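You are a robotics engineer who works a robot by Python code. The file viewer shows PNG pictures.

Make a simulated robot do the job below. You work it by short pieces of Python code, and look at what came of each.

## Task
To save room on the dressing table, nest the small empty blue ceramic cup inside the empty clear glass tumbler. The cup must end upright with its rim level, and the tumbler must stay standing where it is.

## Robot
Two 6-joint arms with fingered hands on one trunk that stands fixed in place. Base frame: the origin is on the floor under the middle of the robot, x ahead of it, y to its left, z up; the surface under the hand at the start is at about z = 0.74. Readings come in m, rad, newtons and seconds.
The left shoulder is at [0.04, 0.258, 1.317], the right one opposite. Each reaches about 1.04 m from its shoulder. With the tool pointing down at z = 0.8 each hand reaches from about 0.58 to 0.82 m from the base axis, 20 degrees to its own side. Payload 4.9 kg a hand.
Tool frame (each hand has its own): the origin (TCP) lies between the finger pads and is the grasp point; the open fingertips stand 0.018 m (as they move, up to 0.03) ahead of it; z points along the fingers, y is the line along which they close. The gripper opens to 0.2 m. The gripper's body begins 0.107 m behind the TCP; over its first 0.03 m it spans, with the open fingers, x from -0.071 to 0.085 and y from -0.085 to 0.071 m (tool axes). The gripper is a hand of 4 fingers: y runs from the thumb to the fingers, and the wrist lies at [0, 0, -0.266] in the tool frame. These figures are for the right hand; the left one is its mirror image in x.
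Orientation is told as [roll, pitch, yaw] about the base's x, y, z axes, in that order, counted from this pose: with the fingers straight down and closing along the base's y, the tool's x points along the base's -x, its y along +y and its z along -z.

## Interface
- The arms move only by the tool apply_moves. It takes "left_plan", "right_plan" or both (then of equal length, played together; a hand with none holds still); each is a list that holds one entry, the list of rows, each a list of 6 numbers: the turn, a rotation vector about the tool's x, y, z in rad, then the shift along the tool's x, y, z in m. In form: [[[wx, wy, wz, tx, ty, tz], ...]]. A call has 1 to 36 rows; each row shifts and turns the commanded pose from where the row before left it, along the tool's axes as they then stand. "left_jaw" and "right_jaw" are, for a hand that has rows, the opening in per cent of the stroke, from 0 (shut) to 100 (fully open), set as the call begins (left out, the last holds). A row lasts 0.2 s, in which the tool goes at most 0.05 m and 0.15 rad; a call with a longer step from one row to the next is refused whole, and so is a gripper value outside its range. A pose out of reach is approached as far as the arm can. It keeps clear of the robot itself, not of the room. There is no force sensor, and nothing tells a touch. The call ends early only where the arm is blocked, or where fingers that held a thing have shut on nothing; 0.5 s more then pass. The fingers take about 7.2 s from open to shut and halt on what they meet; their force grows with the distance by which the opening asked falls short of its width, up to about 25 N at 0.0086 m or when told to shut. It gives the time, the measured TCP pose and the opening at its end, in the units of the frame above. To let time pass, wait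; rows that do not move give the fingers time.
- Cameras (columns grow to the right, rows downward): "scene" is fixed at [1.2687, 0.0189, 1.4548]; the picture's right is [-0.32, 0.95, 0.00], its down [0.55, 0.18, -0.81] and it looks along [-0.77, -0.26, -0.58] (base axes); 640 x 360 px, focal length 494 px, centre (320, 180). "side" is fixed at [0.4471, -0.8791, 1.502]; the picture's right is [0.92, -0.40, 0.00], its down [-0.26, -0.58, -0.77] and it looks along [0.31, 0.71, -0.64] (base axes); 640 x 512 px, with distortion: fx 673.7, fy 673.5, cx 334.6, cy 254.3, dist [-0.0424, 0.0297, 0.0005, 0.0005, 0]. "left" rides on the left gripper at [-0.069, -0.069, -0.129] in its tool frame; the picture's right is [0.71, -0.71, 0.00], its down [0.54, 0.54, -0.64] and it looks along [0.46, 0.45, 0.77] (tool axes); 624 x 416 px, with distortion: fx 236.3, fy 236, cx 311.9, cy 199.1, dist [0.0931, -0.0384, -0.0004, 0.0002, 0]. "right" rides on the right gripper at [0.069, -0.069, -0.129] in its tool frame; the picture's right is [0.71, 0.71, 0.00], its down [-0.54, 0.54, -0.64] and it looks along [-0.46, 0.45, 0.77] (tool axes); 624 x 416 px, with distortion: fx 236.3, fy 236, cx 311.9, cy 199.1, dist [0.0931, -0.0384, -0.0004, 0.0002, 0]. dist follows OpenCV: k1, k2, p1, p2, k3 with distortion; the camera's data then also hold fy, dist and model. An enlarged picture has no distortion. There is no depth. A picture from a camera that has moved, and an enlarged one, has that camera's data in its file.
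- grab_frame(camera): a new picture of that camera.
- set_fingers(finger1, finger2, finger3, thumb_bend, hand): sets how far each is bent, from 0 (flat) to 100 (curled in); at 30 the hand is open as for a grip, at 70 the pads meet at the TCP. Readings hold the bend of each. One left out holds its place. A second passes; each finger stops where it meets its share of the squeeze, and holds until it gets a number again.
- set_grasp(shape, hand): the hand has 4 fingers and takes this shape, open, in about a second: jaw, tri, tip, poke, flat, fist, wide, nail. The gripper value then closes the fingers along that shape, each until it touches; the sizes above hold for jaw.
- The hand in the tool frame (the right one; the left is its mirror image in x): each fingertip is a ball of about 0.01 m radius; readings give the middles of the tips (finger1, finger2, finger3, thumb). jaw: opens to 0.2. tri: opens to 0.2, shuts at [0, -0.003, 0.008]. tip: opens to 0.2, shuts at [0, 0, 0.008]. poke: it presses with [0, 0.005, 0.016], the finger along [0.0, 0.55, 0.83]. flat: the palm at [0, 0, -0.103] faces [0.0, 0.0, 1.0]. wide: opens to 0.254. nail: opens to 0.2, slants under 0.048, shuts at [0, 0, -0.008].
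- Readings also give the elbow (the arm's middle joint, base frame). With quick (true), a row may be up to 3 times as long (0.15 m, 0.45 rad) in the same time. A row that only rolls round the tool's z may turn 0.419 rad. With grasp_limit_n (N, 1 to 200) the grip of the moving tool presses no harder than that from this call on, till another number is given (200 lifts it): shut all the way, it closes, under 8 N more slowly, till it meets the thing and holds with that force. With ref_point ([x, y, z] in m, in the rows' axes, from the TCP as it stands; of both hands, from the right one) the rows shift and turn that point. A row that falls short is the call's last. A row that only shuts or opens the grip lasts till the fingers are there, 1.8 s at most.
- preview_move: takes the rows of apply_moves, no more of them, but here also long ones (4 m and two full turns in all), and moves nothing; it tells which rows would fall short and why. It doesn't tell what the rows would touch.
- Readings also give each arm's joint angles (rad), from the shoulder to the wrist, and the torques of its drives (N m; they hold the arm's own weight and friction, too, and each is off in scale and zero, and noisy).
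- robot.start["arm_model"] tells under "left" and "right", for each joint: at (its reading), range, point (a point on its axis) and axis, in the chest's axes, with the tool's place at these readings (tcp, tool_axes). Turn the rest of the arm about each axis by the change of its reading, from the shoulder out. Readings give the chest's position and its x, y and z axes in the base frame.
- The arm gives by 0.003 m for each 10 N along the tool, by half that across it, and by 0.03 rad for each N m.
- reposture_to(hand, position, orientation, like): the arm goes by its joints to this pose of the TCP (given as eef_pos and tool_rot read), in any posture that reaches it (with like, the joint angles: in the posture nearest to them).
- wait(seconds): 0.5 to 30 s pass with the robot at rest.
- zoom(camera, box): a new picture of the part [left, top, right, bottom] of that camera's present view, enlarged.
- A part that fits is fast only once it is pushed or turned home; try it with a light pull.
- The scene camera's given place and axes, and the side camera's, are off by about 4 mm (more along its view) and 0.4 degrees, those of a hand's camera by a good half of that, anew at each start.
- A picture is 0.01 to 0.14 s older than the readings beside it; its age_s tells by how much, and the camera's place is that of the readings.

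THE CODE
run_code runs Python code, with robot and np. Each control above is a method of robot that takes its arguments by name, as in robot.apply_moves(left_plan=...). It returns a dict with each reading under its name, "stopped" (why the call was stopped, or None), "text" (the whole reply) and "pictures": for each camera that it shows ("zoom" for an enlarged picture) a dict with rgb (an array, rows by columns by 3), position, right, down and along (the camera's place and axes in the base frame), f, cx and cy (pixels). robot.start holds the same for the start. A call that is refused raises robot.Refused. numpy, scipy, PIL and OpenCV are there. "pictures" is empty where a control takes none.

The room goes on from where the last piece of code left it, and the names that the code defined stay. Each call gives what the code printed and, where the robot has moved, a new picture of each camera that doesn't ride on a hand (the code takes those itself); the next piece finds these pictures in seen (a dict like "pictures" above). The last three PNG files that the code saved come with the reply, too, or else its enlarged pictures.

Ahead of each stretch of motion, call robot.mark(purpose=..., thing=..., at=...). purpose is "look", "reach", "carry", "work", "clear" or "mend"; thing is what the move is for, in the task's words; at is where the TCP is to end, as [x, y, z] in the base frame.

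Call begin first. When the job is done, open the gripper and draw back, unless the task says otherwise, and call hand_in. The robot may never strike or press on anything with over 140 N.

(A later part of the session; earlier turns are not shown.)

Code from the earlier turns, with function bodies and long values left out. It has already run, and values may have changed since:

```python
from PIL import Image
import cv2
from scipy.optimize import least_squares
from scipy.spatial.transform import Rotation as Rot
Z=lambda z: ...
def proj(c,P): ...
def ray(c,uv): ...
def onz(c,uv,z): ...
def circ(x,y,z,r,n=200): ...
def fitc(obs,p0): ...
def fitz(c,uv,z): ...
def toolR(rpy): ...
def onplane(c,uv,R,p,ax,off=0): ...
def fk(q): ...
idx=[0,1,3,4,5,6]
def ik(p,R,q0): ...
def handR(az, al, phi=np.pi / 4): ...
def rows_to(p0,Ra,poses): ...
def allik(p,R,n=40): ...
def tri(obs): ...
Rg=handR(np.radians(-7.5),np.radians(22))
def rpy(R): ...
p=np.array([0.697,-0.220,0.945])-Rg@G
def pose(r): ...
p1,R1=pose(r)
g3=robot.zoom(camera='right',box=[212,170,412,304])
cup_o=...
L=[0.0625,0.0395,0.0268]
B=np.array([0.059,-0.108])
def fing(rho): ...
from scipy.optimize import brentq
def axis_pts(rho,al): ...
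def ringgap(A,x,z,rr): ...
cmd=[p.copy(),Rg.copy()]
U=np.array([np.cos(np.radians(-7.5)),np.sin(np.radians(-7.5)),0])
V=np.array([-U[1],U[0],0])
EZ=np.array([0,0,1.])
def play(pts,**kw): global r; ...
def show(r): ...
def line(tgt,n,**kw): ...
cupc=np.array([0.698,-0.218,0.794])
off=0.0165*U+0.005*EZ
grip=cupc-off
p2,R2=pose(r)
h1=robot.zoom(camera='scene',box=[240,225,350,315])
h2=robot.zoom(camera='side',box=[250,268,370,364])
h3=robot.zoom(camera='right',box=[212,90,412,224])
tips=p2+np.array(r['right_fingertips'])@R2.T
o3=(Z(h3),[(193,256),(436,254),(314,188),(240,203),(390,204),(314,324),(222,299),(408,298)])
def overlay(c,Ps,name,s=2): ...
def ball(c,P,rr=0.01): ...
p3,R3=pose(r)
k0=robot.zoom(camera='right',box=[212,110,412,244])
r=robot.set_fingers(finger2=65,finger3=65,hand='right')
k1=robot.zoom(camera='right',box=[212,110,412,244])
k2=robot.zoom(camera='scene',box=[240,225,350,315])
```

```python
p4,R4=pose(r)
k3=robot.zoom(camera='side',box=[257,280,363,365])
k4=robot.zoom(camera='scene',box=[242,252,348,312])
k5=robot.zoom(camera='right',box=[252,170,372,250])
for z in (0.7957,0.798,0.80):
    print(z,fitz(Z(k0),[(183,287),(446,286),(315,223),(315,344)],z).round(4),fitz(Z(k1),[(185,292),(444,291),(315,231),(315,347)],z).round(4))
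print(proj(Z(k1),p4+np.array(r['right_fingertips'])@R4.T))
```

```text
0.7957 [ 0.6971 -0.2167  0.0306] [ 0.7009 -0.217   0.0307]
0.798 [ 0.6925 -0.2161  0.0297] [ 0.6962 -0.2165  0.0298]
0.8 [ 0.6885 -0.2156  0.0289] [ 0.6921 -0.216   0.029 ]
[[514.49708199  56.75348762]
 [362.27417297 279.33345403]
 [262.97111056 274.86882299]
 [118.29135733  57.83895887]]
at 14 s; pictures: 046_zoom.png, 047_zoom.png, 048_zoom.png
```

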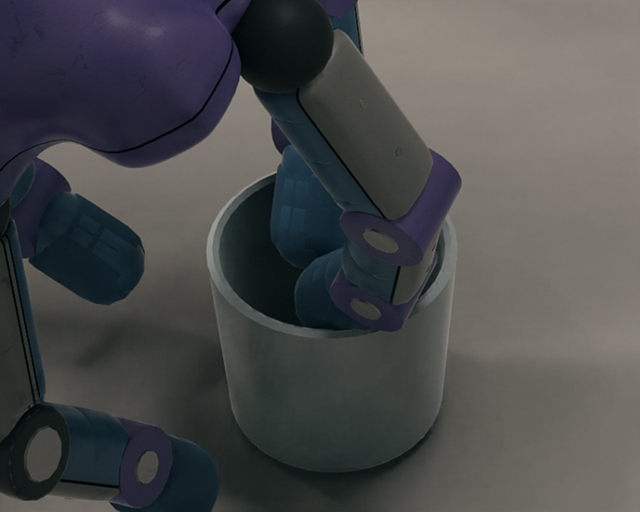

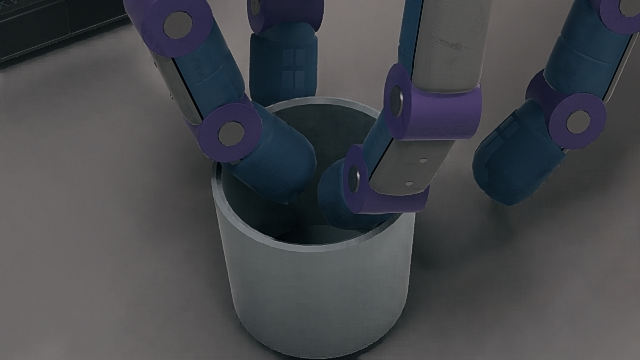

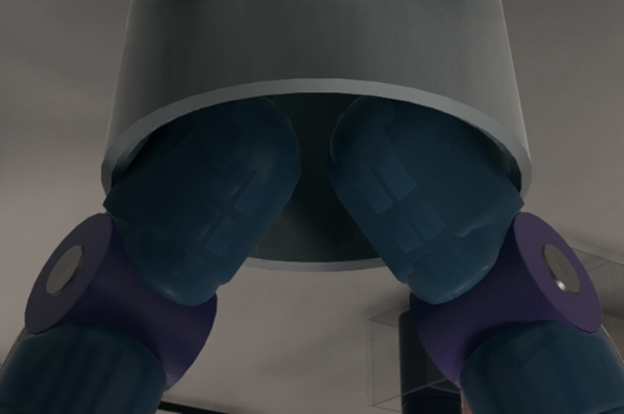

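```python
k6=robot.zoom(camera='right',box=[212,170,412,304])
print('68 free',onplane(Z(h3),[(175,389)],R2,p2,1,-0.0115).round(4),onplane(Z(h3),[(452,389)],R2,p2,0,0.0115).round(4))
print('68 touch',onplane(Z(k0),[(178,328)],R3,p3,1,-0.0108).round(4),onplane(Z(k0),[(448,327)],R3,p3,0,0.0108).round(4))
print('65',onplane(Z(k1),[(163,345)],R4,p4,1,-0.0102).round(4),onplane(Z(k1),[(461,344)],R4,p4,0,0.0102).round(4))
print('scene 68',onplane(Z(h1),[(241,73),(272,149),(532,62),(495,142)],R2,p2,1,0.0115).round(4))
print('scene 65',onplane(Z(k2),[(226,124),(261,197),(528,109),(492,189)],R4,p4,1,0.0115).round(4))
```

```text
68 free [[-0.0284 -0.0115 -0.0179]] [[ 0.0115  0.0328 -0.0146]]
68 touch [[-0.0305 -0.0108 -0.0127]] [[ 0.0108  0.0328 -0.0108]]
65 [[-0.0385 -0.0102 -0.0128]] [[ 0.0102  0.0358 -0.0145]]
scene 68 [[-0.0571  0.0115 -0.0447]
 [-0.0379  0.0115 -0.0086]
 [ 0.0796  0.0115 -0.05  ]
 [ 0.0687  0.0115 -0.0103]]
scene 65 [[-0.0635  0.0115 -0.0457]
 [-0.0424  0.0115 -0.0102]
 [ 0.0797  0.0115 -0.0518]
 [ 0.0691  0.0115 -0.0115]]
at 14 s; pictures: 049_zoom.png
```

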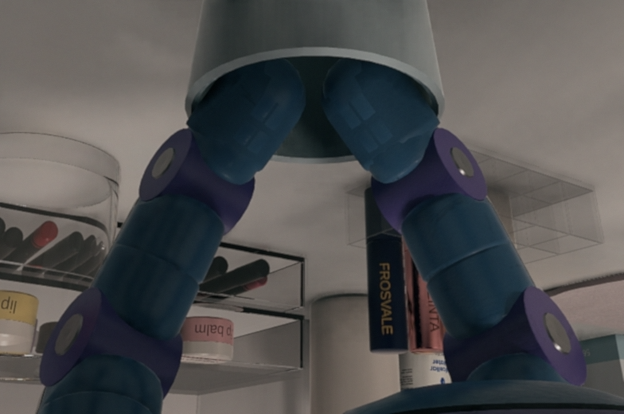

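```python
tumc=np.array([0.846,-0.3625,0.8325])
robot.mark(purpose='carry',thing='small blue ceramic cup',at=(tumc-0.02*EZ-off).tolist())
line(cmd[0]+0.010*EZ,4)
p5,R5=pose(r)
m1=robot.zoom(camera='right',box=[212,110,412,244])
m2=robot.zoom(camera='scene',box=[240,225,350,315])
m3=robot.zoom(camera='side',box=[257,280,363,365])
```

```text
stopped None t 15.2 cmd [ 0.6831 -0.2156  0.7987]
  eef_pos [0.684, -0.2158, 0.7981]
  tool_rot [0.278, -0.267, -0.951]
  shape fingers
  bend [52.0, 66.0, 67.0, 52.0]
  fingertips [[0.0553, 0.0001, 0.0082], [-0.0005, 0.0198, 0.0083], [-0.0194, 0.0013, 0.0069], [0.0004, -0.055, 0.0076]]
  joint angles [0.332, -0.124, 0.0, 1.491, 0.361, -1.733, -0.119]
  joint torques [21.35, -2.91, 0.94, 12.0, -0.11, 0.6, 0.01]
at 15 s; pictures: scene, side, 051_zoom.png, 052_zoom.png, 053_zoom.png
```

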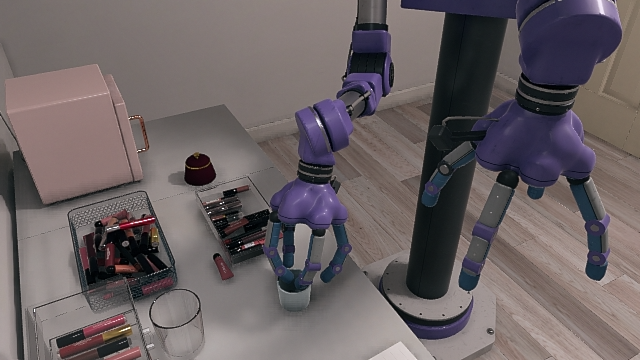

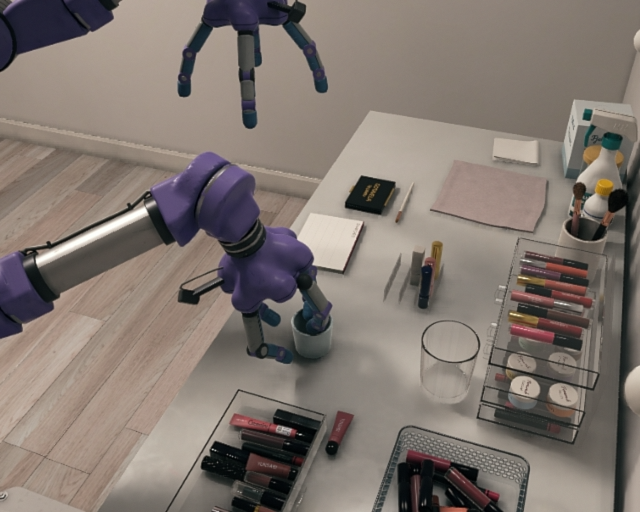

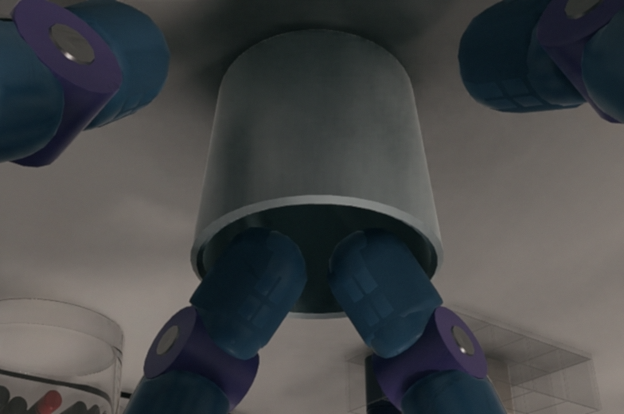

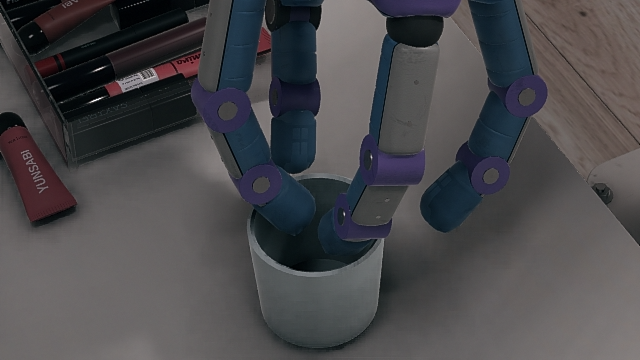

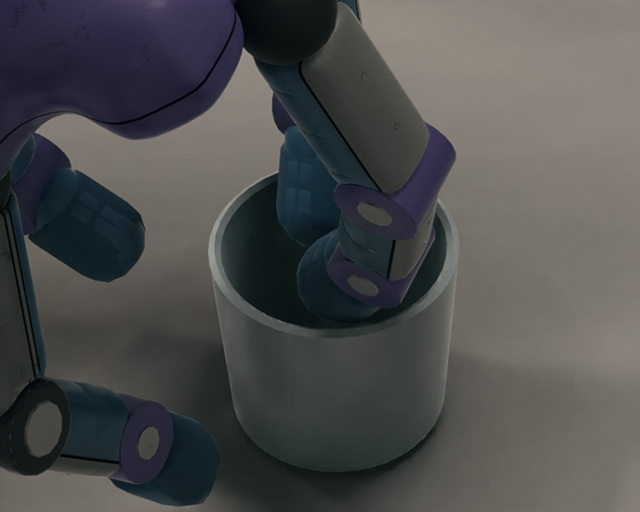

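```python
r5=r
n1=robot.zoom(camera='right',box=[262,165,366,235])
n2=robot.zoom(camera='right',box=[212,170,412,304])
n3=robot.zoom(camera='scene',box=[242,245,348,305])
def jac(q):
    J=np.zeros((6,7)); pa,Ra=fk(q)
    for i in idx:
        q2=np.array(q,float); q2[i]+=1e-5; pb,Rb=fk(q2)
        J[:,i]=np.r_[pb-pa,Rot.from_matrix(Rb@Ra.T).as_rotvec()]/1e-5
    return J
print(jac(r['right_joint angles']).round(3))
for q in ([0.332, -0.131, 0.0, 1.536, 0.382, -1.796, -0.099],[0.326, -0.124, 0.0, 1.475, 0.347, -1.702, -0.129],[0.325, -0.124, 0.0, 1.477, 0.347, -1.702, -0.129],r['right_joint angles']): print(fk(q)[0].round(4))
for z in (0.7957,0.798): print(z,fitz(Z(m1),[(190,262),(443,258),(317,195),(317,319)],z).round(4))
```

```text
[[ 0.517  0.014  0.     0.176  0.001  0.184 -0.   ]
 [ 0.    -0.699  0.    -0.05   0.263  0.12   0.   ]
 [ 0.644 -0.04   0.     0.488 -0.013  0.068 -0.   ]
 [-0.    -0.945  0.     0.04   0.968  0.592  0.373]
 [-1.    -0.     0.    -0.992  0.01  -0.761 -0.046]
 [ 0.    -0.326  0.    -0.117  0.25  -0.263 -0.927]]
[ 0.6791 -0.2161  0.8172]
[ 0.6829 -0.2157  0.7902]
[ 0.6828 -0.2158  0.7905]
[ 0.6832 -0.2165  0.7995]
0.7957 [ 0.702  -0.2169  0.031 ]
0.798 [ 0.6978 -0.2164  0.0302]
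at 15 s; pictures: 055_zoom.png, 056_zoom.png, 057_zoom.png
```

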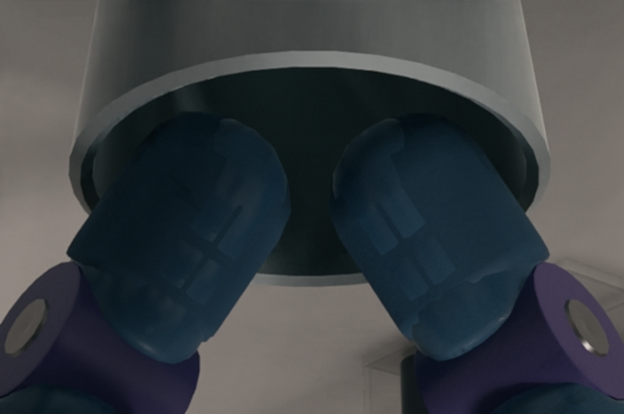

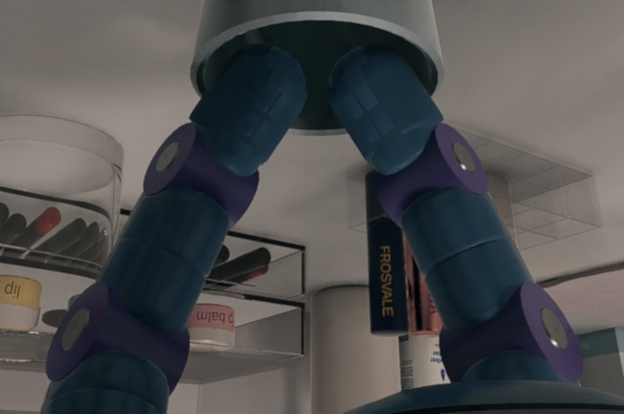

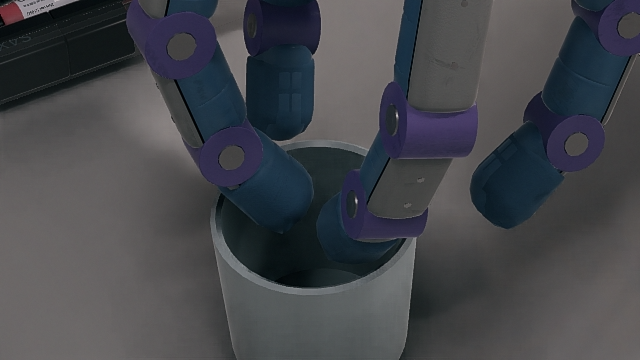

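```python
r=robot.wait(seconds=1.0); show(r)
n4=robot.zoom(camera='right',box=[262,165,366,235])
def crop(g,box,s=3,gain=2.0):
    im=Z(g)['rgb'][box[1]:box[3],box[0]:box[2]].astype(float)*gain
    return cv2.resize(np.clip(im,0,255).astype(np.uint8),None,fx=s,fy=s,interpolation=cv2.INTER_CUBIC)
Image.fromarray(np.vstack([crop(k0,(130,215,500,365)),crop(k1,(130,215,500,365))])).save('a.png')
Image.fromarray(np.vstack([crop(n1,(0,0,624,414),1.5),crop(n4,(0,0,624,414),1.5)])).save('b.png')
```

```text
stopped None t 16.2 cmd [ 0.6831 -0.2156  0.7987]
  eef_pos [0.6841, -0.2159, 0.7982]
  tool_rot [0.278, -0.267, -0.951]
  shape fingers
  bend [52.0, 65.0, 65.0, 52.0]
  fingertips [[0.0553, 0.0001, 0.0082], [0.0002, 0.0224, 0.0088], [-0.0217, 0.0001, 0.0072], [0.0004, -0.055, 0.0076]]
  joint angles [0.332, -0.124, 0.0, 1.491, 0.361, -1.733, -0.119]
  joint torques [20.72, -3.37, 0.5, 12.63, -0.1, 0.57, 0.05]
at 16 s; pictures: scene, side, a.png, b.png
```

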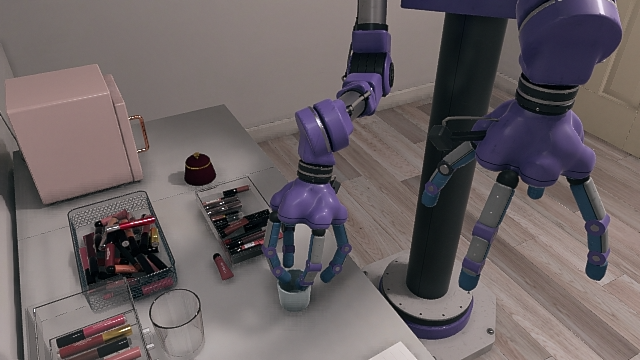

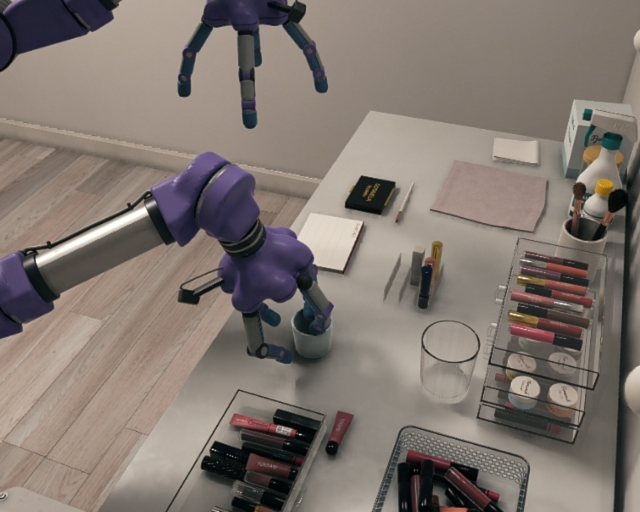

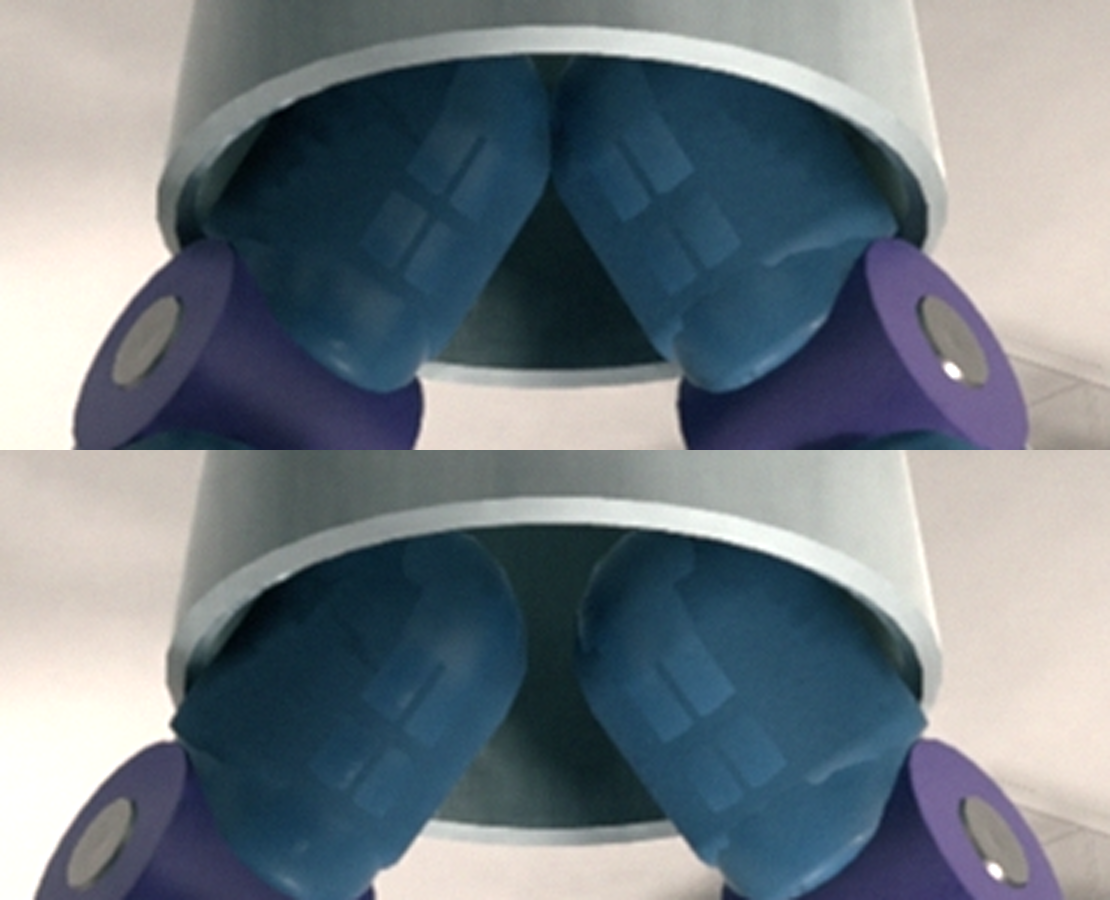

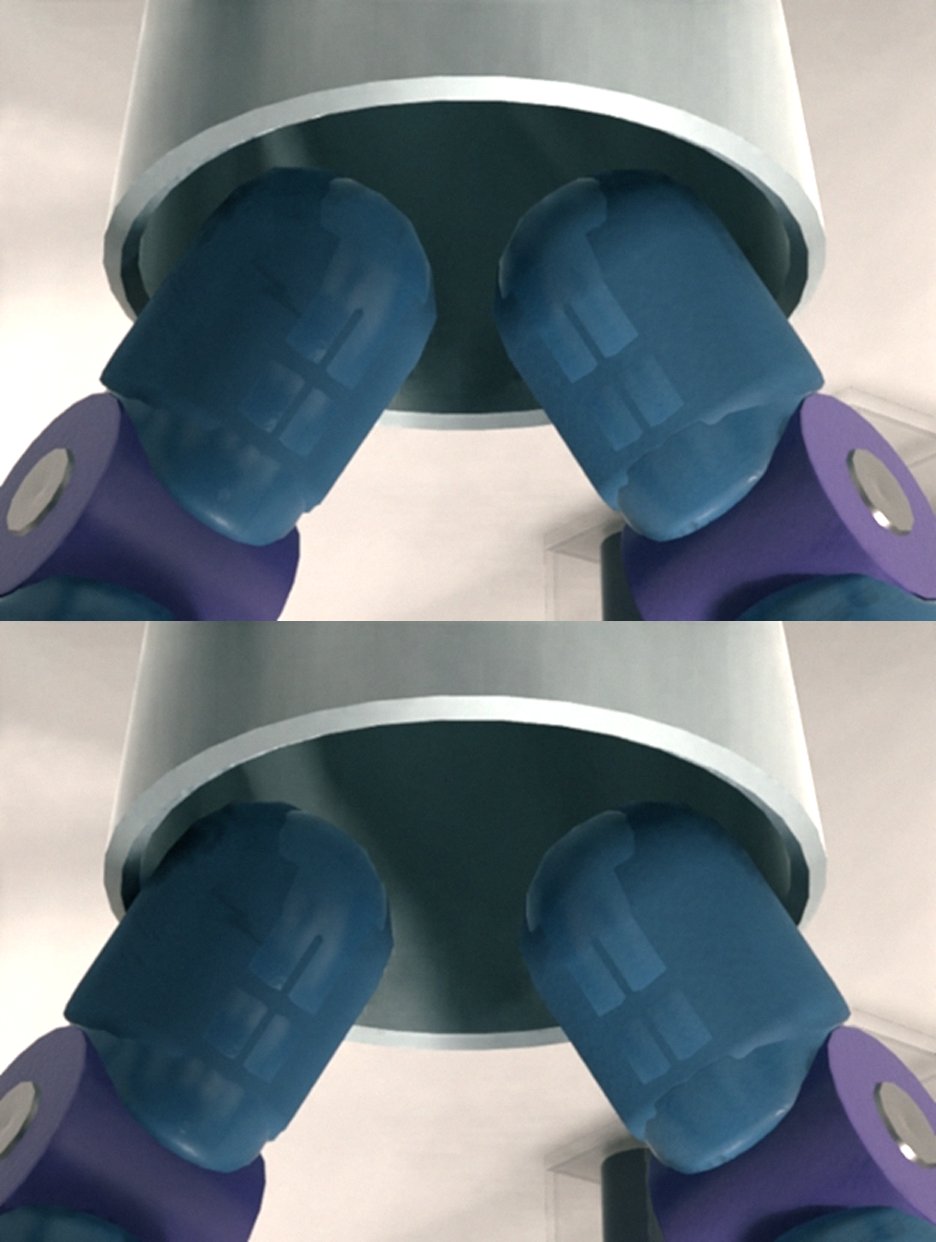

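```python
robot.mark(purpose='mend',thing='small blue ceramic cup',at=(cmd[0]+0.022*EZ).tolist())
line(cmd[0]+0.022*EZ,3)
r=robot.set_fingers(finger2=63,finger3=78,hand='right'); show(r)
r=robot.wait(seconds=1.0); show(r)
p6,R6=pose(r); r6=r
s1=robot.zoom(camera='right',box=[192,130,432,290])
s2=robot.zoom(camera='scene',box=[230,205,370,300])
s3=robot.zoom(camera='side',box=[230,255,360,360])
```

```text
stopped None t 17.3 cmd [ 0.6831 -0.2156  0.8207]
  eef_pos [0.684, -0.2156, 0.8207]
  tool_rot [0.278, -0.267, -0.951]
  shape fingers
  bend [52.0, 65.0, 65.0, 52.0]
  fingertips [[0.0553, 0.0001, 0.0082], [0.0002, 0.0224, 0.0088], [-0.0217, 0.0001, 0.0072], [0.0004, -0.055, 0.0076]]
  joint angles [0.346, -0.129, 0.0, 1.529, 0.387, -1.801, -0.094]
  joint torques [21.46, -3.01, 0.88, 12.32, 0.0, 0.5, 0.06]
stopped None t 18.3 cmd [ 0.6831 -0.2156  0.8207]
  eef_pos [0.6838, -0.2157, 0.8205]
  tool_rot [0.278, -0.267, -0.951]
  shape fingers
  bend [52.0, 63.0, 77.0, 52.0]
  fingertips [[0.0553, 0.0001, 0.0082], [-0.0001, 0.0271, 0.0077], [0.0029, 0.0001, -0.0046], [0.0004, -0.055, 0.0076]]
  joint angles [0.344, -0.129, 0.0, 1.529, 0.387, -1.801, -0.094]
  joint torques [21.09, -3.03, 0.68, 12.62, -0.13, 0.62, 0.03]
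stopped None t 19.3 cmd [ 0.6831 -0.2156  0.8207]
  eef_pos [0.6838, -0.2156, 0.8205]
  tool_rot [0.278, -0.267, -0.951]
  shape fingers
  bend [52.0, 63.0, 78.0, 52.0]
  fingertips [[0.0553, 0.0001, 0.0082], [-0.0001, 0.0271, 0.0077], [0.0072, 0.0, -0.0056], [0.0004, -0.055, 0.0076]]
  joint angles [0.344, -0.129, 0.0, 1.527, 0.387, -1.801, -0.094]
  joint torques [20.96, -2.86, 0.65, 12.16, -0.09, 0.51, 0.05]
at 19 s; pictures: scene, side, 064_zoom.png, 065_zoom.png, 066_zoom.png
```

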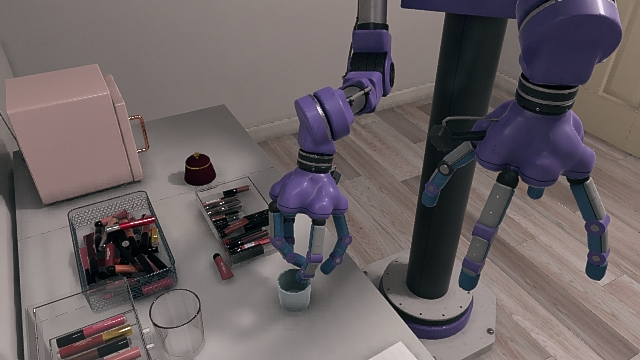

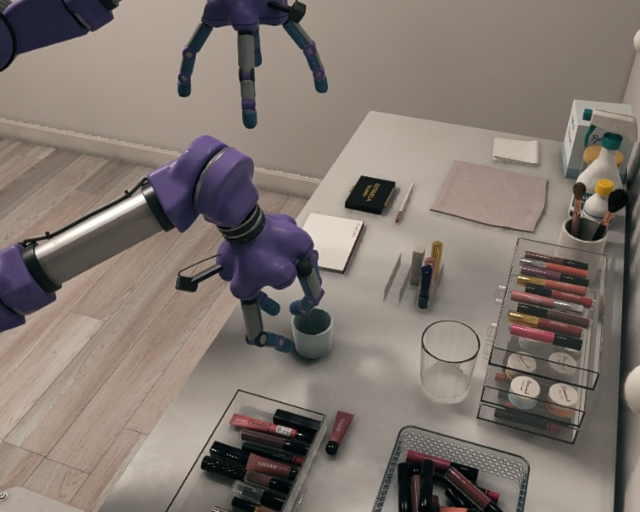

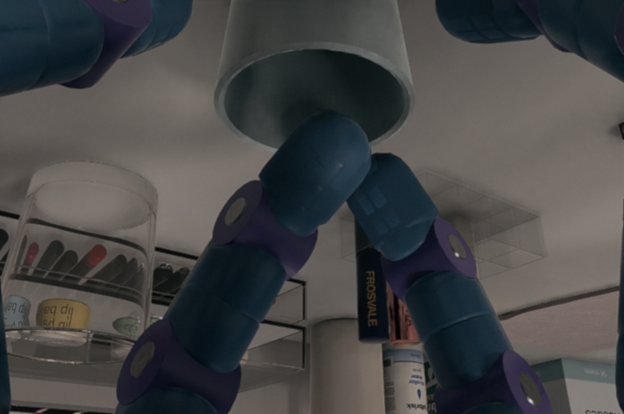

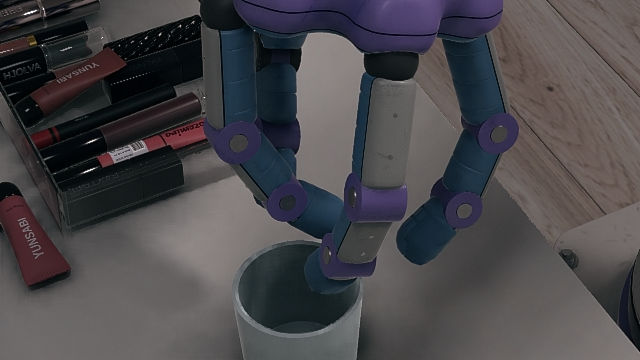

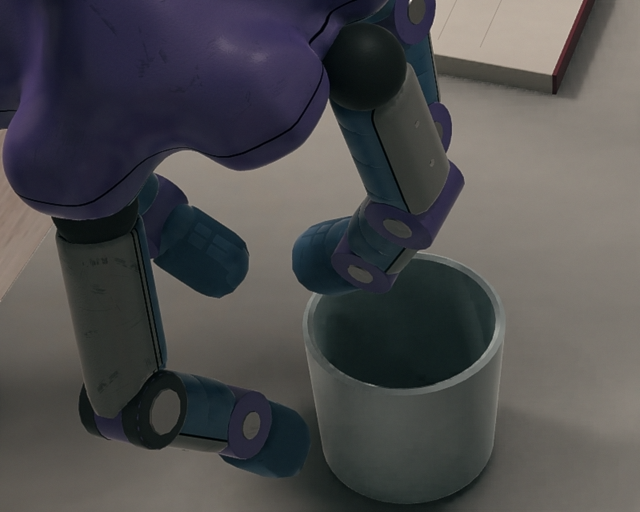

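```python
print('hand f3',onplane(Z(s1),[(143,359),(236,211)],R6,p6,1,-0.0115).round(4),'f2',onplane(Z(s1),[(529,390),(457,245)],R6,p6,0,0.0115).round(4))
print('scene',onplane(Z(s2),[(238,143),(287,203),(499,133),(464,211)],R6,p6,1,0.0115).round(4))
def chain(an):
    an=np.cumsum(an); return B+np.cumsum(np.c_[np.sin(an),np.cos(an)]*np.array(L)[:,None],0)
def angs(J):
    d=np.diff(np.vstack([B,J]),axis=0); a=np.arctan2(d[:,0],d[:,1]); return np.r_[a[0],np.diff(a)]
a70=angs(fing(0.01)); print(np.degrees(a70))
for j3 in (12,16,20,24):
    s=least_squares(lambda x:chain([x[0],x[1],-np.radians(j3)])[-1]-[-0.0072,-0.0056],[-0.2,-0.6]); an=[*s.x,-np.radians(j3)]
    print(np.degrees(an).round(1),chain(an).round(4).tolist())
```

```text
hand f3 [[-0.0412 -0.0115 -0.0511]
 [-0.013  -0.0115 -0.0238]] f2 [[ 0.0115  0.0647 -0.049 ]
 [ 0.0115  0.0465 -0.0123]]
scene [[-0.0488  0.0115 -0.0454]
 [-0.0209  0.0115 -0.0154]
 [ 0.08    0.0115 -0.0507]
 [ 0.0694  0.0115 -0.0101]]
[-10.76377169 -20.31205121  -8.12482049]
[-14.  -31.8 -12. ] [[0.0438, -0.0474], [0.0155, -0.0199], [-0.0072, -0.0056]]
[-14.5 -29.5 -16. ] [[0.0434, -0.0475], [0.016, -0.019], [-0.0072, -0.0056]]
[-15.  -26.9 -20. ] [[0.0428, -0.0476], [0.0164, -0.0182], [-0.0072, -0.0056]]
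[-15.7 -24.  -24. ] [[0.0421, -0.0478], [0.0168, -0.0175], [-0.0072, -0.0056]]
at 19 s; pictures: none, as the robot has not moved
```

```python
from scipy.optimize import minimize
from functools import lru_cache
a78=np.radians([-14.3,-30.5,-14])
@lru_cache(None)
def fJ(b):
    return fing(0.01+(70-b)*0.0025) if b<=70 else chain(a70+(a78-a70)*(b-70)/8)
DIRS={1:np.array([1.,0,0]),2:np.array([0,1.,0]),3:np.array([-1.,0,0]),4:np.array([0,-1.,0])}
def fpts(k,b,n=50):
    J=fJ(b).copy()
    if k==4: J[1]+=[-0.007,-0.004]
    P=np.vstack([np.linspace(J[2],J[1],n),np.linspace(J[1],J[0],n),np.linspace(J[0],B,n//2)])
    return np.outer(P[:,0],DIRS[k])+np.outer(P[:,1],[0,0,1])
RF=0.0113
def frame(gx,gy):
    g=np.array([gx,gy,np.sqrt(1-gx*gx-gy*gy)]); up=-g; e1=np.array([0,0,1.])-g*g[2]; e1/=np.linalg.norm(e1)
    return np.array([e1,np.cross(up,e1),up])   # tool -> lean frame (x = way the fingers lean)
def gap(A,c,zr,rr,taper=0.04):
    d=A[:,:2]-c; rad=np.linalg.norm(d,axis=1); dz=A[:,2]-zr
    gp=np.where(dz>0,np.hypot(np.maximum(rr-rad,0),dz),rr+taper*dz-rad)-RF
    i=gp.argmin(); sl=np.arctan2(dz[i],rr-rad[i]) if dz[i]>0 else taper
    return gp[i],np.degrees(sl),min(dz[i],0),d[i]/rad[i]
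def centre(A2,A3,zr,rr):
    c=(A2[0,:2]+A3[0,:2])/2
    s=minimize(lambda c:-min(gap(A2,c*1e-3,zr,rr)[0],gap(A3,c*1e-3,zr,rr)[0])*1e3,c*1e3,method='Nelder-Mead',options=dict(xatol=0.05,fatol=1e-3,initial_simplex=c*1e3+np.array([[0,0],[3,0],[0,3]])))
    return s.x*1e-3,-s.fun*1e-3
def design(b3,gx,gy,d3):
    M=frame(gx,gy); A3=fpts(3,b3)@M.T; zr=A3[0,2]+d3
    bs=np.arange(60,68.1,2.); gs=[centre(fpts(2,b)@M.T,A3,zr,0.0278)[1] for b in bs]
    b2=round(float(np.interp(0,gs,bs)),1); A2=fpts(2,b2)@M.T; c,_=centre(A2,A3,zr,0.0278)
    g2,g3=gap(A2,c,zr,0.0278),gap(A3,c,zr,0.0278)
    def hh(o):
        return min(brentq(lambda z:gap(A,c+o,z,0.0375)[0],zr,zr+0.05) for A in (A2,A3))-zr
    offs=[0.003*np.array([np.cos(a),np.sin(a)]) for a in np.arange(12)*np.pi/6]; hs=[hh(o) for o in offs]; o=offs[int(np.argmax(hs))]
    idle=[]
    for k in (1,4):
        for b in range(58,35,-1):
            A=fpts(k,b)@M.T; low=A[A[:,2]<zr+0.035]
            if np.linalg.norm(low[:,:2]-c-o,axis=1).min()>0.0385+RF+0.005: break
        idle.append((b,round((0.054-(zr-A[:,2].min())-RF)*1e3,1)))
    return dict(b2=b2,d2=round((zr-A2[0,2])*1e3,1),sl=(round(g2[1]),round(g3[1])),dz=round((g2[2]-g3[2])*1e3,1),h0=round(hh(np.zeros(2))*1e3,1),h=round(max(hs)*1e3,1),o=(o*1e3).round(1).tolist(),idle=idle,c=(c*1e3).round(1).tolist(),zr=round(zr*1e3,1))
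def pr(d): return ' '.join(f'{k}={np.array(v).tolist()}' for k,v in d.items())
for b3 in (74,76,78,80):
    for gx in (0.25,0.33):
        for gy in (-0.25,-0.35,-0.45):
            try: print(b3,gx,gy,pr(design(b3,gx,gy,0.003)))
            except Exception as ex: print(b3,gx,gy,ex)
```

```text
74 0.25 -0.25 b2=62.9 d2=2.1 sl=[31, 21] dz=0.0 h0=16.0 h=18.5 o=[3.0, 0.0] idle=[[53.0, 20.5], [57.0, 23.0]] c=[13.1, 9.0] zr=1.6
74 0.25 -0.35 b2=62.0 d2=-1.6 sl=[26, 27] dz=0.0 h0=16.8 h=17.6 o=[1.5, -2.6] idle=[[53.0, 20.7], [55.0, 17.2]] c=[14.3, 6.0] zr=1.7
74 0.25 -0.45 b2=61.1 d2=-5.9 sl=[32, 30] dz=0.0 h0=14.0 h=18.0 o=[-1.5, -2.6] idle=[[52.0, 20.4], [53.0, 10.5]] c=[14.6, 3.6] zr=1.7
74 0.33 -0.25 b2=62.9 d2=2.1 sl=[33, 18] dz=0.0 h0=15.2 h=18.4 o=[2.6, 1.5] idle=[[51.0, 14.7], [58.0, 23.7]] c=[11.2, 11.2] zr=1.7
74 0.33 -0.35 b2=61.9 d2=-1.8 sl=[27, 24] dz=0.0 h0=19.0 h=18.4 o=[2.6, -1.5] idle=[[52.0, 15.8], [56.0, 18.2]] c=[13.0, 8.3] zr=1.8
74 0.33 -0.45 b2=60.9 d2=-6.2 sl=[34, 28] dz=0.0 h0=15.5 h=18.1 o=[1.5, -2.6] idle=[[52.0, 16.1], [54.0, 11.7]] c=[13.8, 5.9] zr=1.9
76 0.25 -0.25 b2=63.6 d2=4.8 sl=[31, 16] dz=0.0 h0=18.7 h=18.6 o=[2.6, -1.5] idle=[[52.0, 17.6], [57.0, 20.7]] c=[10.8, 10.6] zr=3.8
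76 0.25 -0.35 b2=62.7 d2=1.1 sl=[25, 22] dz=0.0 h0=16.3 h=18.3 o=[1.5, -2.6] idle=[[52.0, 17.9], [55.0, 15.1]] c=[12.3, 7.5] zr=3.8
76 0.25 -0.45 f(a) and f(b) must have different signs
76 0.33 -0.25 b2=63.5 d2=4.3 sl=[31, 16] dz=0.0 h0=17.5 h=20.2 o=[3.0, 0.0] idle=[[51.0, 12.9], [57.0, 21.3]] c=[8.8, 12.4] zr=3.5
76 0.33 -0.35 b2=62.5 d2=0.4 sl=[25, 20] dz=0.0 h0=18.6 h=19.7 o=[2.6, -1.5] idle=[[51.0, 13.2], [55.0, 15.6]] c=[10.7, 9.8] zr=3.5
76 0.33 -0.45 b2=61.8 d2=-3.7 sl=[19, 25] dz=0.0 h0=15.7 h=19.5 o=[-0.0, -3.0] idle=[[51.0, 13.7], [53.0, 9.0]] c=[11.7, 7.1] zr=3.4
78 0.25 -0.25 b2=64.7 d2=8.0 sl=[29, 16] dz=0.0 h0=16.9 h=19.0 o=[2.6, -1.5] idle=[[50.0, 13.8], [56.0, 17.6]] c=[7.9, 12.4] zr=6.4
78 0.25 -0.35 b2=63.7 d2=4.4 sl=[23, 17] dz=0.0 h0=15.4 h=18.4 o=[1.5, -2.6] idle=[[51.0, 14.9], [54.0, 11.8]] c=[9.9, 9.1] zr=6.2
78 0.25 -0.45 f(a) and f(b) must have different signs
78 0.33 -0.25 b2=64.4 d2=6.9 sl=[28, 10] dz=0.0 h0=20.7 h=20.3 o=[3.0, 0.0] idle=[[49.0, 9.1], [57.0, 19.1]] c=[5.9, 13.7] zr=5.7
78 0.33 -0.35 b2=63.5 d2=3.3 sl=[23, 16] dz=0.0 h0=18.2 h=19.5 o=[1.5, -2.6] idle=[[49.0, 9.6], [54.0, 12.7]] c=[8.1, 11.0] zr=5.5
78 0.33 -0.45 b2=62.8 d2=-0.8 sl=[17, 21] dz=0.0 h0=15.6 h=19.7 o=[-0.0, -3.0] idle=[[50.0, 11.1], [52.0, 6.1]] c=[9.1, 8.4] zr=5.2
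80 0.25 -0.25 b2=66.1 d2=11.7 sl=[24, 2] dz=3.0 h0=14.0 h=18.7 o=[-0.0, -3.0] idle=[[48.0, 9.8], [55.0, 14.2]] c=[4.3, 14.7] zr=9.2
80 0.25 -0.35 b2=65.2 d2=8.4 sl=[20, 2] dz=3.0 h0=13.1 h=17.2 o=[-0.0, -3.0] idle=[[49.0, 11.0], [54.0, 9.1]] c=[6.3, 11.9] zr=8.9
80 0.25 -0.45 f(a) and f(b) must have different signs
80 0.33 -0.25 b2=65.8 d2=10.2 sl=[25, 2] dz=3.0 h0=17.3 h=22.2 o=[1.5, -2.6] idle=[[47.0, 5.1], [56.0, 16.1]] c=[1.6, 15.9] zr=8.1
80 0.33 -0.35 b2=64.8 d2=6.7 sl=[17, 2] dz=3.0 h0=15.8 h=20.6 o=[-0.0, -3.0] idle=[[47.0, 5.7], [54.0, 10.4]] c=[4.3, 13.5] zr=7.7
80 0.33 -0.45 f(a) and f(b) must have different signs
at 19 s; pictures: none, as the robot has not moved
```

```python
import time
@lru_cache(None)
def tJ(b):
    s=least_squares(lambda x:chain([x[0],x[1],np.radians(8)])[-1]-[0.01+(70-b)*0.0025,0.008],[0.1,-0.7]); return chain([*s.x,np.radians(8)])
@lru_cache(None)
def fpts(k,b,n=60):
    J=tJ(b) if k==4 else fJ(b)
    P=np.vstack([np.linspace(J[2],J[1],n),np.linspace(J[1],J[0],n//2),np.linspace(J[0],B,n//4)])
    return np.outer(P[:,0],DIRS[k])+np.outer(P[:,1],[0,0,1])
def design(b3,gx,gy,d3,k2=2):
    M=frame(gx,gy); A3=fpts(3,b3)@M.T; zr=A3[0,2]+d3
    bs=np.array([60,63,66,69.]); gs=[centre(fpts(k2,b)@M.T,A3,zr,0.0278)[1] for b in bs]
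    b2=round(float(np.interp(0,gs,bs)),1); A2=fpts(k2,b2)@M.T; c,_=centre(A2,A3,zr,0.0278)
    g2,g3=gap(A2,c,zr,0.0278),gap(A3,c,zr,0.0278)
    zs=np.array([0.014,0.02,0.026]); cs=[centre(A2,A3,zr+z,0.0375) for z in zs]
    h=np.interp(0,[-x[1] for x in cs],zs); o=cs[1][0]-c
    idle=[]
    for k in (1,6-k2):
        for b in range(58,35,-1):
            A=fpts(k,b)@M.T; low=A[A[:,2]<zr+0.03]
            if np.linalg.norm(low[:,:2]-c-o,axis=1).min()>0.038+RF+0.004: break
        idle.append((b,round((0.054-(zr-A[:,2].min())-RF)*1e3,1)))
    tl=np.degrees((g2[2]-g3[2])/0.0556)
    return dict(b2=b2,d2=round((zr-A2[0,2])*1e3,1),dem=(round(g2[1]+tl),round(g3[1]-tl)),room=round(gs[-1]*1e3,1),h=round(h*1e3,1),o=(o*1e3).round(1).tolist(),idle=idle,c=(c*1e3).round(1).tolist(),zr=round(zr*1e3,1))
t0=time.time()
for k2,sg in ((2,-1),(4,1)):
  for b3 in (78,80,82):
    for gx in (0.33,0.40):
        for gy in (0.3,0.38,0.46):
            for d3 in (0.001,0.004):
                dd=design(b3,gx,sg*gy,d3,k2)
                if max(dd['dem'])<=19: print(k2,b3,gx,gy,d3,pr(dd))
print(time.time()-t0)
```

```text
2 78 0.33 0.38 0.001 b2=62.6 d2=-0.5 dem=[19, 12] room=6.1 h=21.5 o=[4.0, -3.8] idle=[[51.0, 13.4], [55.0, 14.3]] c=[8.4, 11.3] zr=3.4
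2 78 0.4 0.38 0.001 b2=62.4 d2=-1.6 dem=[18, 11] room=6.3 h=22.2 o=[2.9, -1.9] idle=[[49.0, 8.3], [55.0, 15.2]] c=[7.2, 12.2] zr=2.7
2 80 0.33 0.38 0.001 b2=64.2 d2=3.2 dem=[16, 1] room=4.5 h=24.1 o=[5.4, -6.6] idle=[[50.0, 10.4], [54.0, 11.2]] c=[4.6, 13.6] zr=5.6
2 80 0.33 0.46 0.001 b2=63.8 d2=0.1 dem=[9, 1] room=4.6 h=23.2 o=[3.2, -7.9] idle=[[50.0, 11.1], [52.0, 5.6]] c=[5.5, 12.1] zr=5.2
2 80 0.4 0.38 0.001 b2=64.0 d2=1.7 dem=[14, 1] room=4.6 h=25.0 o=[4.3, -4.1] idle=[[48.0, 5.5], [55.0, 13.4]] c=[3.3, 14.0] zr=4.6
2 80 0.4 0.38 0.004 b2=64.5 d2=5.2 dem=[18, 13] room=4.3 h=23.2 o=[3.6, -3.7] idle=[[48.0, 2.5], [54.0, 9.5]] c=[3.7, 12.9] zr=7.6
2 80 0.4 0.46 0.001 b2=63.6 d2=-1.4 dem=[8, 1] room=4.5 h=24.3 o=[2.5, -5.6] idle=[[48.0, 6.2], [52.0, 6.9]] c=[4.5, 12.5] zr=4.2
2 80 0.4 0.46 0.004 b2=64.1 d2=2.1 dem=[12, 16] room=4.4 h=22.4 o=[1.9, -4.6] idle=[[49.0, 4.2], [52.0, 3.9]] c=[4.7, 10.7] zr=7.2
2 82 0.33 0.3 0.001 b2=66.7 d2=10.2 dem=[17, 1] room=2.3 h=26.0 o=[6.8, -5.7] idle=[[49.0, 6.4], [55.0, 12.8]] c=[-0.1, 15.3] zr=8.5
2 82 0.33 0.38 0.001 b2=66.2 d2=7.6 dem=[12, 1] room=2.5 h=26.0 o=[5.9, -8.0] idle=[[50.0, 7.9], [53.0, 7.7]] c=[1.2, 14.2] zr=8.1
2 82 0.33 0.38 0.004 b2=66.6 d2=11.0 dem=[16, -2] room=2.3 h=24.8 o=[6.1, -9.1] idle=[[50.0, 4.9], [53.0, 4.7]] c=[1.0, 14.4] zr=11.1
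2 82 0.33 0.46 0.001 b2=65.9 d2=4.8 dem=[6, 1] room=2.4 h=26.0 o=[4.3, -9.9] idle=[[50.0, 8.7], [51.0, 2.1]] c=[1.9, 12.9] zr=7.6
2 82 0.33 0.46 0.004 b2=66.2 d2=8.2 dem=[11, -2] room=2.3 h=23.8 o=[3.8, -10.1] idle=[[50.0, 5.7], [51.0, -0.9]] c=[1.7, 12.5] zr=10.6
2 82 0.4 0.3 0.001 b2=66.5 d2=8.4 dem=[14, 1] room=2.4 h=26.0 o=[6.4, -3.4] idle=[[47.0, 1.6], [56.0, 15.1]] c=[-1.7, 15.3] zr=7.1
2 82 0.4 0.38 0.001 b2=66.1 d2=5.9 dem=[9, 1] room=2.4 h=26.0 o=[5.2, -5.2] idle=[[48.0, 3.3], [54.0, 10.3]] c=[-0.3, 14.0] zr=6.7
2 82 0.4 0.38 0.004 b2=66.4 d2=9.2 dem=[14, -2] room=2.3 h=26.0 o=[5.2, -6.6] idle=[[48.0, 0.3], [53.0, 6.4]] c=[-0.6, 14.9] zr=9.7
2 82 0.4 0.46 0.001 b2=65.9 d2=3.2 dem=[0, 5] room=2.2 h=26.0 o=[3.3, -6.2] idle=[[48.0, 4.2], [51.0, 3.8]] c=[0.7, 12.0] zr=6.1
2 82 0.4 0.46 0.004 b2=66.1 d2=6.4 dem=[0, 5] room=2.1 h=25.6 o=[2.9, -6.9] idle=[[48.0, 1.2], [51.0, 0.8]] c=[0.5, 12.1] zr=9.1
4 78 0.33 0.3 0.001 b2=62.5 d2=2.1 dem=[11, 5] room=6.9 h=25.8 o=[3.9, 3.7] idle=[[51.0, 13.0], [56.0, 18.5]] c=[7.0, -13.1] zr=3.6
4 78 0.33 0.3 0.004 b2=63.0 d2=5.5 dem=[13, 12] room=6.2 h=23.6 o=[3.3, 2.8] idle=[[51.0, 10.0], [56.0, 15.5]] c=[7.5, -11.8] zr=6.6
4 78 0.33 0.38 0.001 b2=62.3 d2=-0.8 dem=[4, 8] room=6.7 h=26.0 o=[1.7, 5.4] idle=[[51.0, 13.4], [54.0, 13.4]] c=[8.6, -11.1] zr=3.4
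4 78 0.33 0.38 0.004 b2=62.9 d2=2.8 dem=[8, 17] room=6.2 h=24.5 o=[1.1, 4.4] idle=[[51.0, 10.4], [54.0, 10.4]] c=[8.7, -9.5] zr=6.4
4 78 0.4 0.3 0.001 b2=62.5 d2=1.2 dem=[8, 6] room=6.8 h=26.0 o=[2.2, 1.8] idle=[[49.0, 7.9], [56.0, 19.4]] c=[5.8, -13.6] zr=2.9
4 78 0.4 0.3 0.004 b2=62.9 d2=4.5 dem=[12, 13] room=6.5 h=24.1 o=[2.0, 1.2] idle=[[49.0, 4.9], [56.0, 16.4]] c=[6.0, -12.8] zr=5.9
4 78 0.4 0.38 0.001 b2=62.3 d2=-1.7 dem=[9, 9] room=6.7 h=26.0 o=[0.8, 3.8] idle=[[49.0, 8.3], [54.0, 14.3]] c=[7.3, -12.0] zr=2.7
4 78 0.4 0.38 0.004 b2=62.8 d2=1.8 dem=[6, 16] room=6.5 h=25.3 o=[0.0, 2.8] idle=[[49.0, 5.3], [54.0, 11.3]] c=[7.4, -10.7] zr=5.7
4 80 0.33 0.3 0.001 b2=63.8 d2=5.4 dem=[8, 1] room=5.0 h=26.0 o=[5.8, 4.9] idle=[[50.0, 9.8], [56.0, 16.1]] c=[3.5, -14.3] zr=5.9
4 80 0.33 0.3 0.004 b2=64.1 d2=8.7 dem=[11, -2] room=4.9 h=24.0 o=[6.0, 5.1] idle=[[50.0, 6.8], [56.0, 13.1]] c=[3.4, -14.1] zr=8.9
4 80 0.33 0.38 0.001 b2=63.8 d2=2.8 dem=[0, 4] room=4.8 h=26.0 o=[3.2, 6.9] idle=[[50.0, 10.4], [53.0, 10.2]] c=[4.9, -12.5] zr=5.6
4 80 0.33 0.38 0.004 b2=63.9 d2=5.9 dem=[0, 4] room=4.6 h=24.7 o=[3.2, 6.7] idle=[[50.0, 7.4], [53.0, 7.2]] c=[4.9, -12.0] zr=8.6
4 80 0.33 0.46 0.001 b2=63.7 d2=-0.0 dem=[1, 1] room=4.6 h=26.0 o=[1.2, 9.6] idle=[[51.0, 11.9], [51.0, 4.4]] c=[5.6, -11.9] zr=5.2
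4 80 0.4 0.3 0.001 b2=63.8 d2=4.2 dem=[5, 1] room=4.8 h=26.0 o=[4.0, 2.6] idle=[[48.0, 4.9], [56.0, 17.4]] c=[2.2, -14.3] zr=4.9
4 80 0.4 0.3 0.004 b2=63.9 d2=7.2 dem=[11, -2] room=4.7 h=24.7 o=[4.4, 3.0] idle=[[48.0, 1.9], [56.0, 14.4]] c=[1.8, -14.8] zr=7.9
4 80 0.4 0.38 0.001 b2=63.8 d2=1.6 dem=[2, 3] room=4.6 h=26.0 o=[1.8, 4.7] idle=[[48.0, 5.5], [54.0, 12.5]] c=[3.7, -12.9] zr=4.6
4 80 0.4 0.38 0.004 b2=63.9 d2=4.7 dem=[2, 3] room=4.5 h=26.0 o=[2.0, 4.7] idle=[[48.0, 2.5], [54.0, 9.5]] c=[3.6, -12.7] zr=7.6
4 80 0.4 0.46 0.001 b2=63.6 d2=-1.4 dem=[8, 1] room=4.5 h=26.0 o=[0.5, 7.5] idle=[[48.0, 6.2], [51.0, 5.7]] c=[4.5, -12.5] zr=4.2
4 80 0.4 0.46 0.004 b2=63.9 d2=1.9 dem=[0, 18] room=4.4 h=26.0 o=[-0.7, 6.0] idle=[[48.0, 3.2], [51.0, 2.7]] c=[4.7, -10.7] zr=7.2
4 82 0.33 0.3 0.001 b2=65.5 d2=9.3 dem=[-6, 11] room=2.9 h=26.0 o=[5.9, 4.3] idle=[[49.0, 6.4], [55.0, 12.8]] c=[0.4, -13.5] zr=8.5
4 82 0.33 0.3 0.004 b2=65.7 d2=12.5 dem=[11, -2] room=2.8 h=24.8 o=[6.9, 5.0] idle=[[50.0, 4.2], [55.0, 9.8]] c=[0.2, -13.8] zr=11.5
4 82 0.33 0.38 0.001 b2=65.7 d2=7.1 dem=[-4, 9] room=2.7 h=26.0 o=[4.1, 7.0] idle=[[50.0, 7.9], [53.0, 7.7]] c=[1.4, -12.2] zr=8.1
4 82 0.33 0.38 0.004 b2=65.8 d2=10.2 dem=[-4, 9] room=2.5 h=25.9 o=[4.9, 7.5] idle=[[50.0, 4.9], [53.0, 4.7]] c=[1.4, -12.1] zr=11.1
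4 82 0.33 0.46 0.001 b2=65.8 d2=4.7 dem=[-2, 6] room=2.4 h=26.0 o=[1.9, 9.9] idle=[[50.0, 8.7], [50.0, 0.9]] c=[1.9, -11.8] zr=7.6
4 82 0.33 0.46 0.004 b2=66.0 d2=8.0 dem=[-2, 6] room=2.3 h=26.0 o=[1.9, 10.4] idle=[[50.0, 5.7], [50.0, -2.1]] c=[1.8, -11.6] zr=10.6
4 82 0.4 0.3 0.001 b2=65.6 d2=7.8 dem=[-5, 9] room=2.7 h=26.0 o=[4.6, 1.4] idle=[[47.0, 1.6], [55.0, 14.4]] c=[-0.8, -12.7] zr=7.1
4 82 0.4 0.3 0.004 b2=65.8 d2=10.9 dem=[-5, 9] room=2.5 h=26.0 o=[5.0, 1.3] idle=[[47.0, -1.4], [55.0, 11.4]] c=[-0.9, -12.5] zr=10.1
4 82 0.4 0.38 0.001 b2=65.8 d2=5.6 dem=[-2, 7] room=2.4 h=26.0 o=[2.8, 4.7] idle=[[47.0, 2.3], [53.0, 9.4]] c=[0.1, -12.4] zr=6.7
4 82 0.4 0.38 0.004 b2=65.9 d2=8.7 dem=[-3, 7] room=2.3 h=26.0 o=[3.2, 4.9] idle=[[48.0, 0.3], [53.0, 6.4]] c=[0.0, -12.2] zr=9.7
4 82 0.4 0.46 0.001 b2=65.9 d2=3.2 dem=[0, 5] room=2.2 h=26.0 o=[0.9, 7.6] idle=[[48.0, 4.2], [50.0, 2.6]] c=[0.7, -12.1] zr=6.1
4 82 0.4 0.46 0.004 b2=66.0 d2=6.3 dem=[0, 5] room=2.1 h=26.0 o=[0.8, 7.8] idle=[[48.0, 1.2], [50.0, -0.4]] c=[0.6, -11.9] zr=9.1
2.175626277923584
at 19 s; pictures: none, as the robot has not moved
```

```python
W=np.c_[U,V,EZ]
def leanR(gx,gy): return W@frame(gx,gy)
def move(tgt,Rt,n,lift=0.0,**kw):
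    global r
    s=np.linspace(0,1,n+1)[1:]; s=s*s*(3-2*s)
    rv=Rot.from_matrix(cmd[1].T@Rt).as_rotvec()
    poses=[(cmd[0]+(np.array(tgt)-cmd[0])*x+lift*np.sin(np.pi*x)*EZ,cmd[1]@Rot.from_rotvec(rv*x).as_matrix()) for x in s]
    rows=rows_to(cmd[0],cmd[1],poses)
    pv=robot.preview_move(right_plan=[rows]); print(pv['text']); assert 'every row is in reach' in pv['text']
    r=robot.apply_moves(right_plan=[rows],**kw); cmd[0],cmd[1]=poses[-1]; show(r)
dd=design(79.5,0.355,0.335,0.0025,4); print(pr(dd))
Rn=leanR(0.355,0.335); off=W@np.r_[dd['c'],dd['zr']]*1e-3
cupc=np.array([0.7015,-0.2168,0.7955])
print(ik(tumc-0.027*EZ-off,Rn,[0.7,0.13,0,0.9,0.4,-1.3,-1.9]),ik(tumc+0.07*EZ-off,Rn,[0.7,0.13,0,0.9,0.4,-1.3,-1.9]))
robot.mark(purpose='mend',thing='small blue ceramic cup',at=(cupc-off).tolist())
r=robot.set_fingers(finger1=50,finger2=53,finger3=79.5,thumb_bend=67,hand='right'); show(r)
move(cupc-off+0.024*EZ,Rn,17)
p7,R7=pose(r); r7=r
t1=robot.zoom(camera='right',box=[162,50,462,250])
t2=robot.zoom(camera='scene',box=[225,215,365,315])
t3=robot.zoom(camera='side',box=[240,265,370,369])
```

```text
b2=63.4 d2=4.5 dem=[8, 0] room=5.3 h=25.7 o=[3.9, 5.1] idle=[[50.0, 8.1], [55.0, 13.4]] c=[4.4, -13.8] zr=6.4
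(array([ 0.76247812,  0.10777157,  0.        ,  0.78560267,  0.38493475,
       -1.22473991, -1.92604038]), np.float64(1.0724634412711237e-11)) (array([ 0.76930077,  0.11970932,  0.        ,  1.01679325,  0.49882747,
       -1.52210352, -1.81496925]), np.float64(5.0440172475266316e-12))
stopped None t 20.6 cmd [ 0.6831 -0.2156  0.8207]
  eef_pos [0.6837, -0.2157, 0.8205]
  tool_rot [0.278, -0.267, -0.951]
  shape fingers
  bend [50.0, 54.0, 79.0, 67.0]
  fingertips [[0.0598, 0.0003, 0.0082], [0.0004, 0.051, 0.0078], [0.0082, 0.0001, -0.008], [0.0012, -0.017, 0.0073]]
  joint angles [0.344, -0.129, 0.0, 1.529, 0.387, -1.801, -0.094]
  joint torques [21.15, -3.71, 1.13, 12.77, -0.01, 0.68, 0.1]
right hand would fall short: row 8, 9, 10, 11, 12, 13, 14 (row 8: the arm would meet the robot's body; short by 0.001 m and 0.07 rad; no clear posture reaches the last pose from here; it does with the tool turned by [0.035, 0.262, 0.0] rad about the base axes)
right fingertips at the last pose, as now bent (base frame): [[0.659, -0.239, 0.785], [0.677, -0.162, 0.789], [0.689, -0.207, 0.817], [0.71, -0.216, 0.811]]
Traceback (most recent call last):
  File "code30", line 17, in <module>
    move(cupc-off+0.024*EZ,Rn,17)
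    ~~~~^^^^^^^^^^^^^^^^^^^^^^^^^
  File "code30", line 9, in move
    pv=robot.preview_move(right_plan=[rows]); print(pv['text']); assert 'every row is in reach' in pv['text']
                                                                        ^^^^^^^^^^^^^^^^^^^^^^^^^^^^^^^^^^^^^
AssertionError
at 21 s; pictures: scene, side
```

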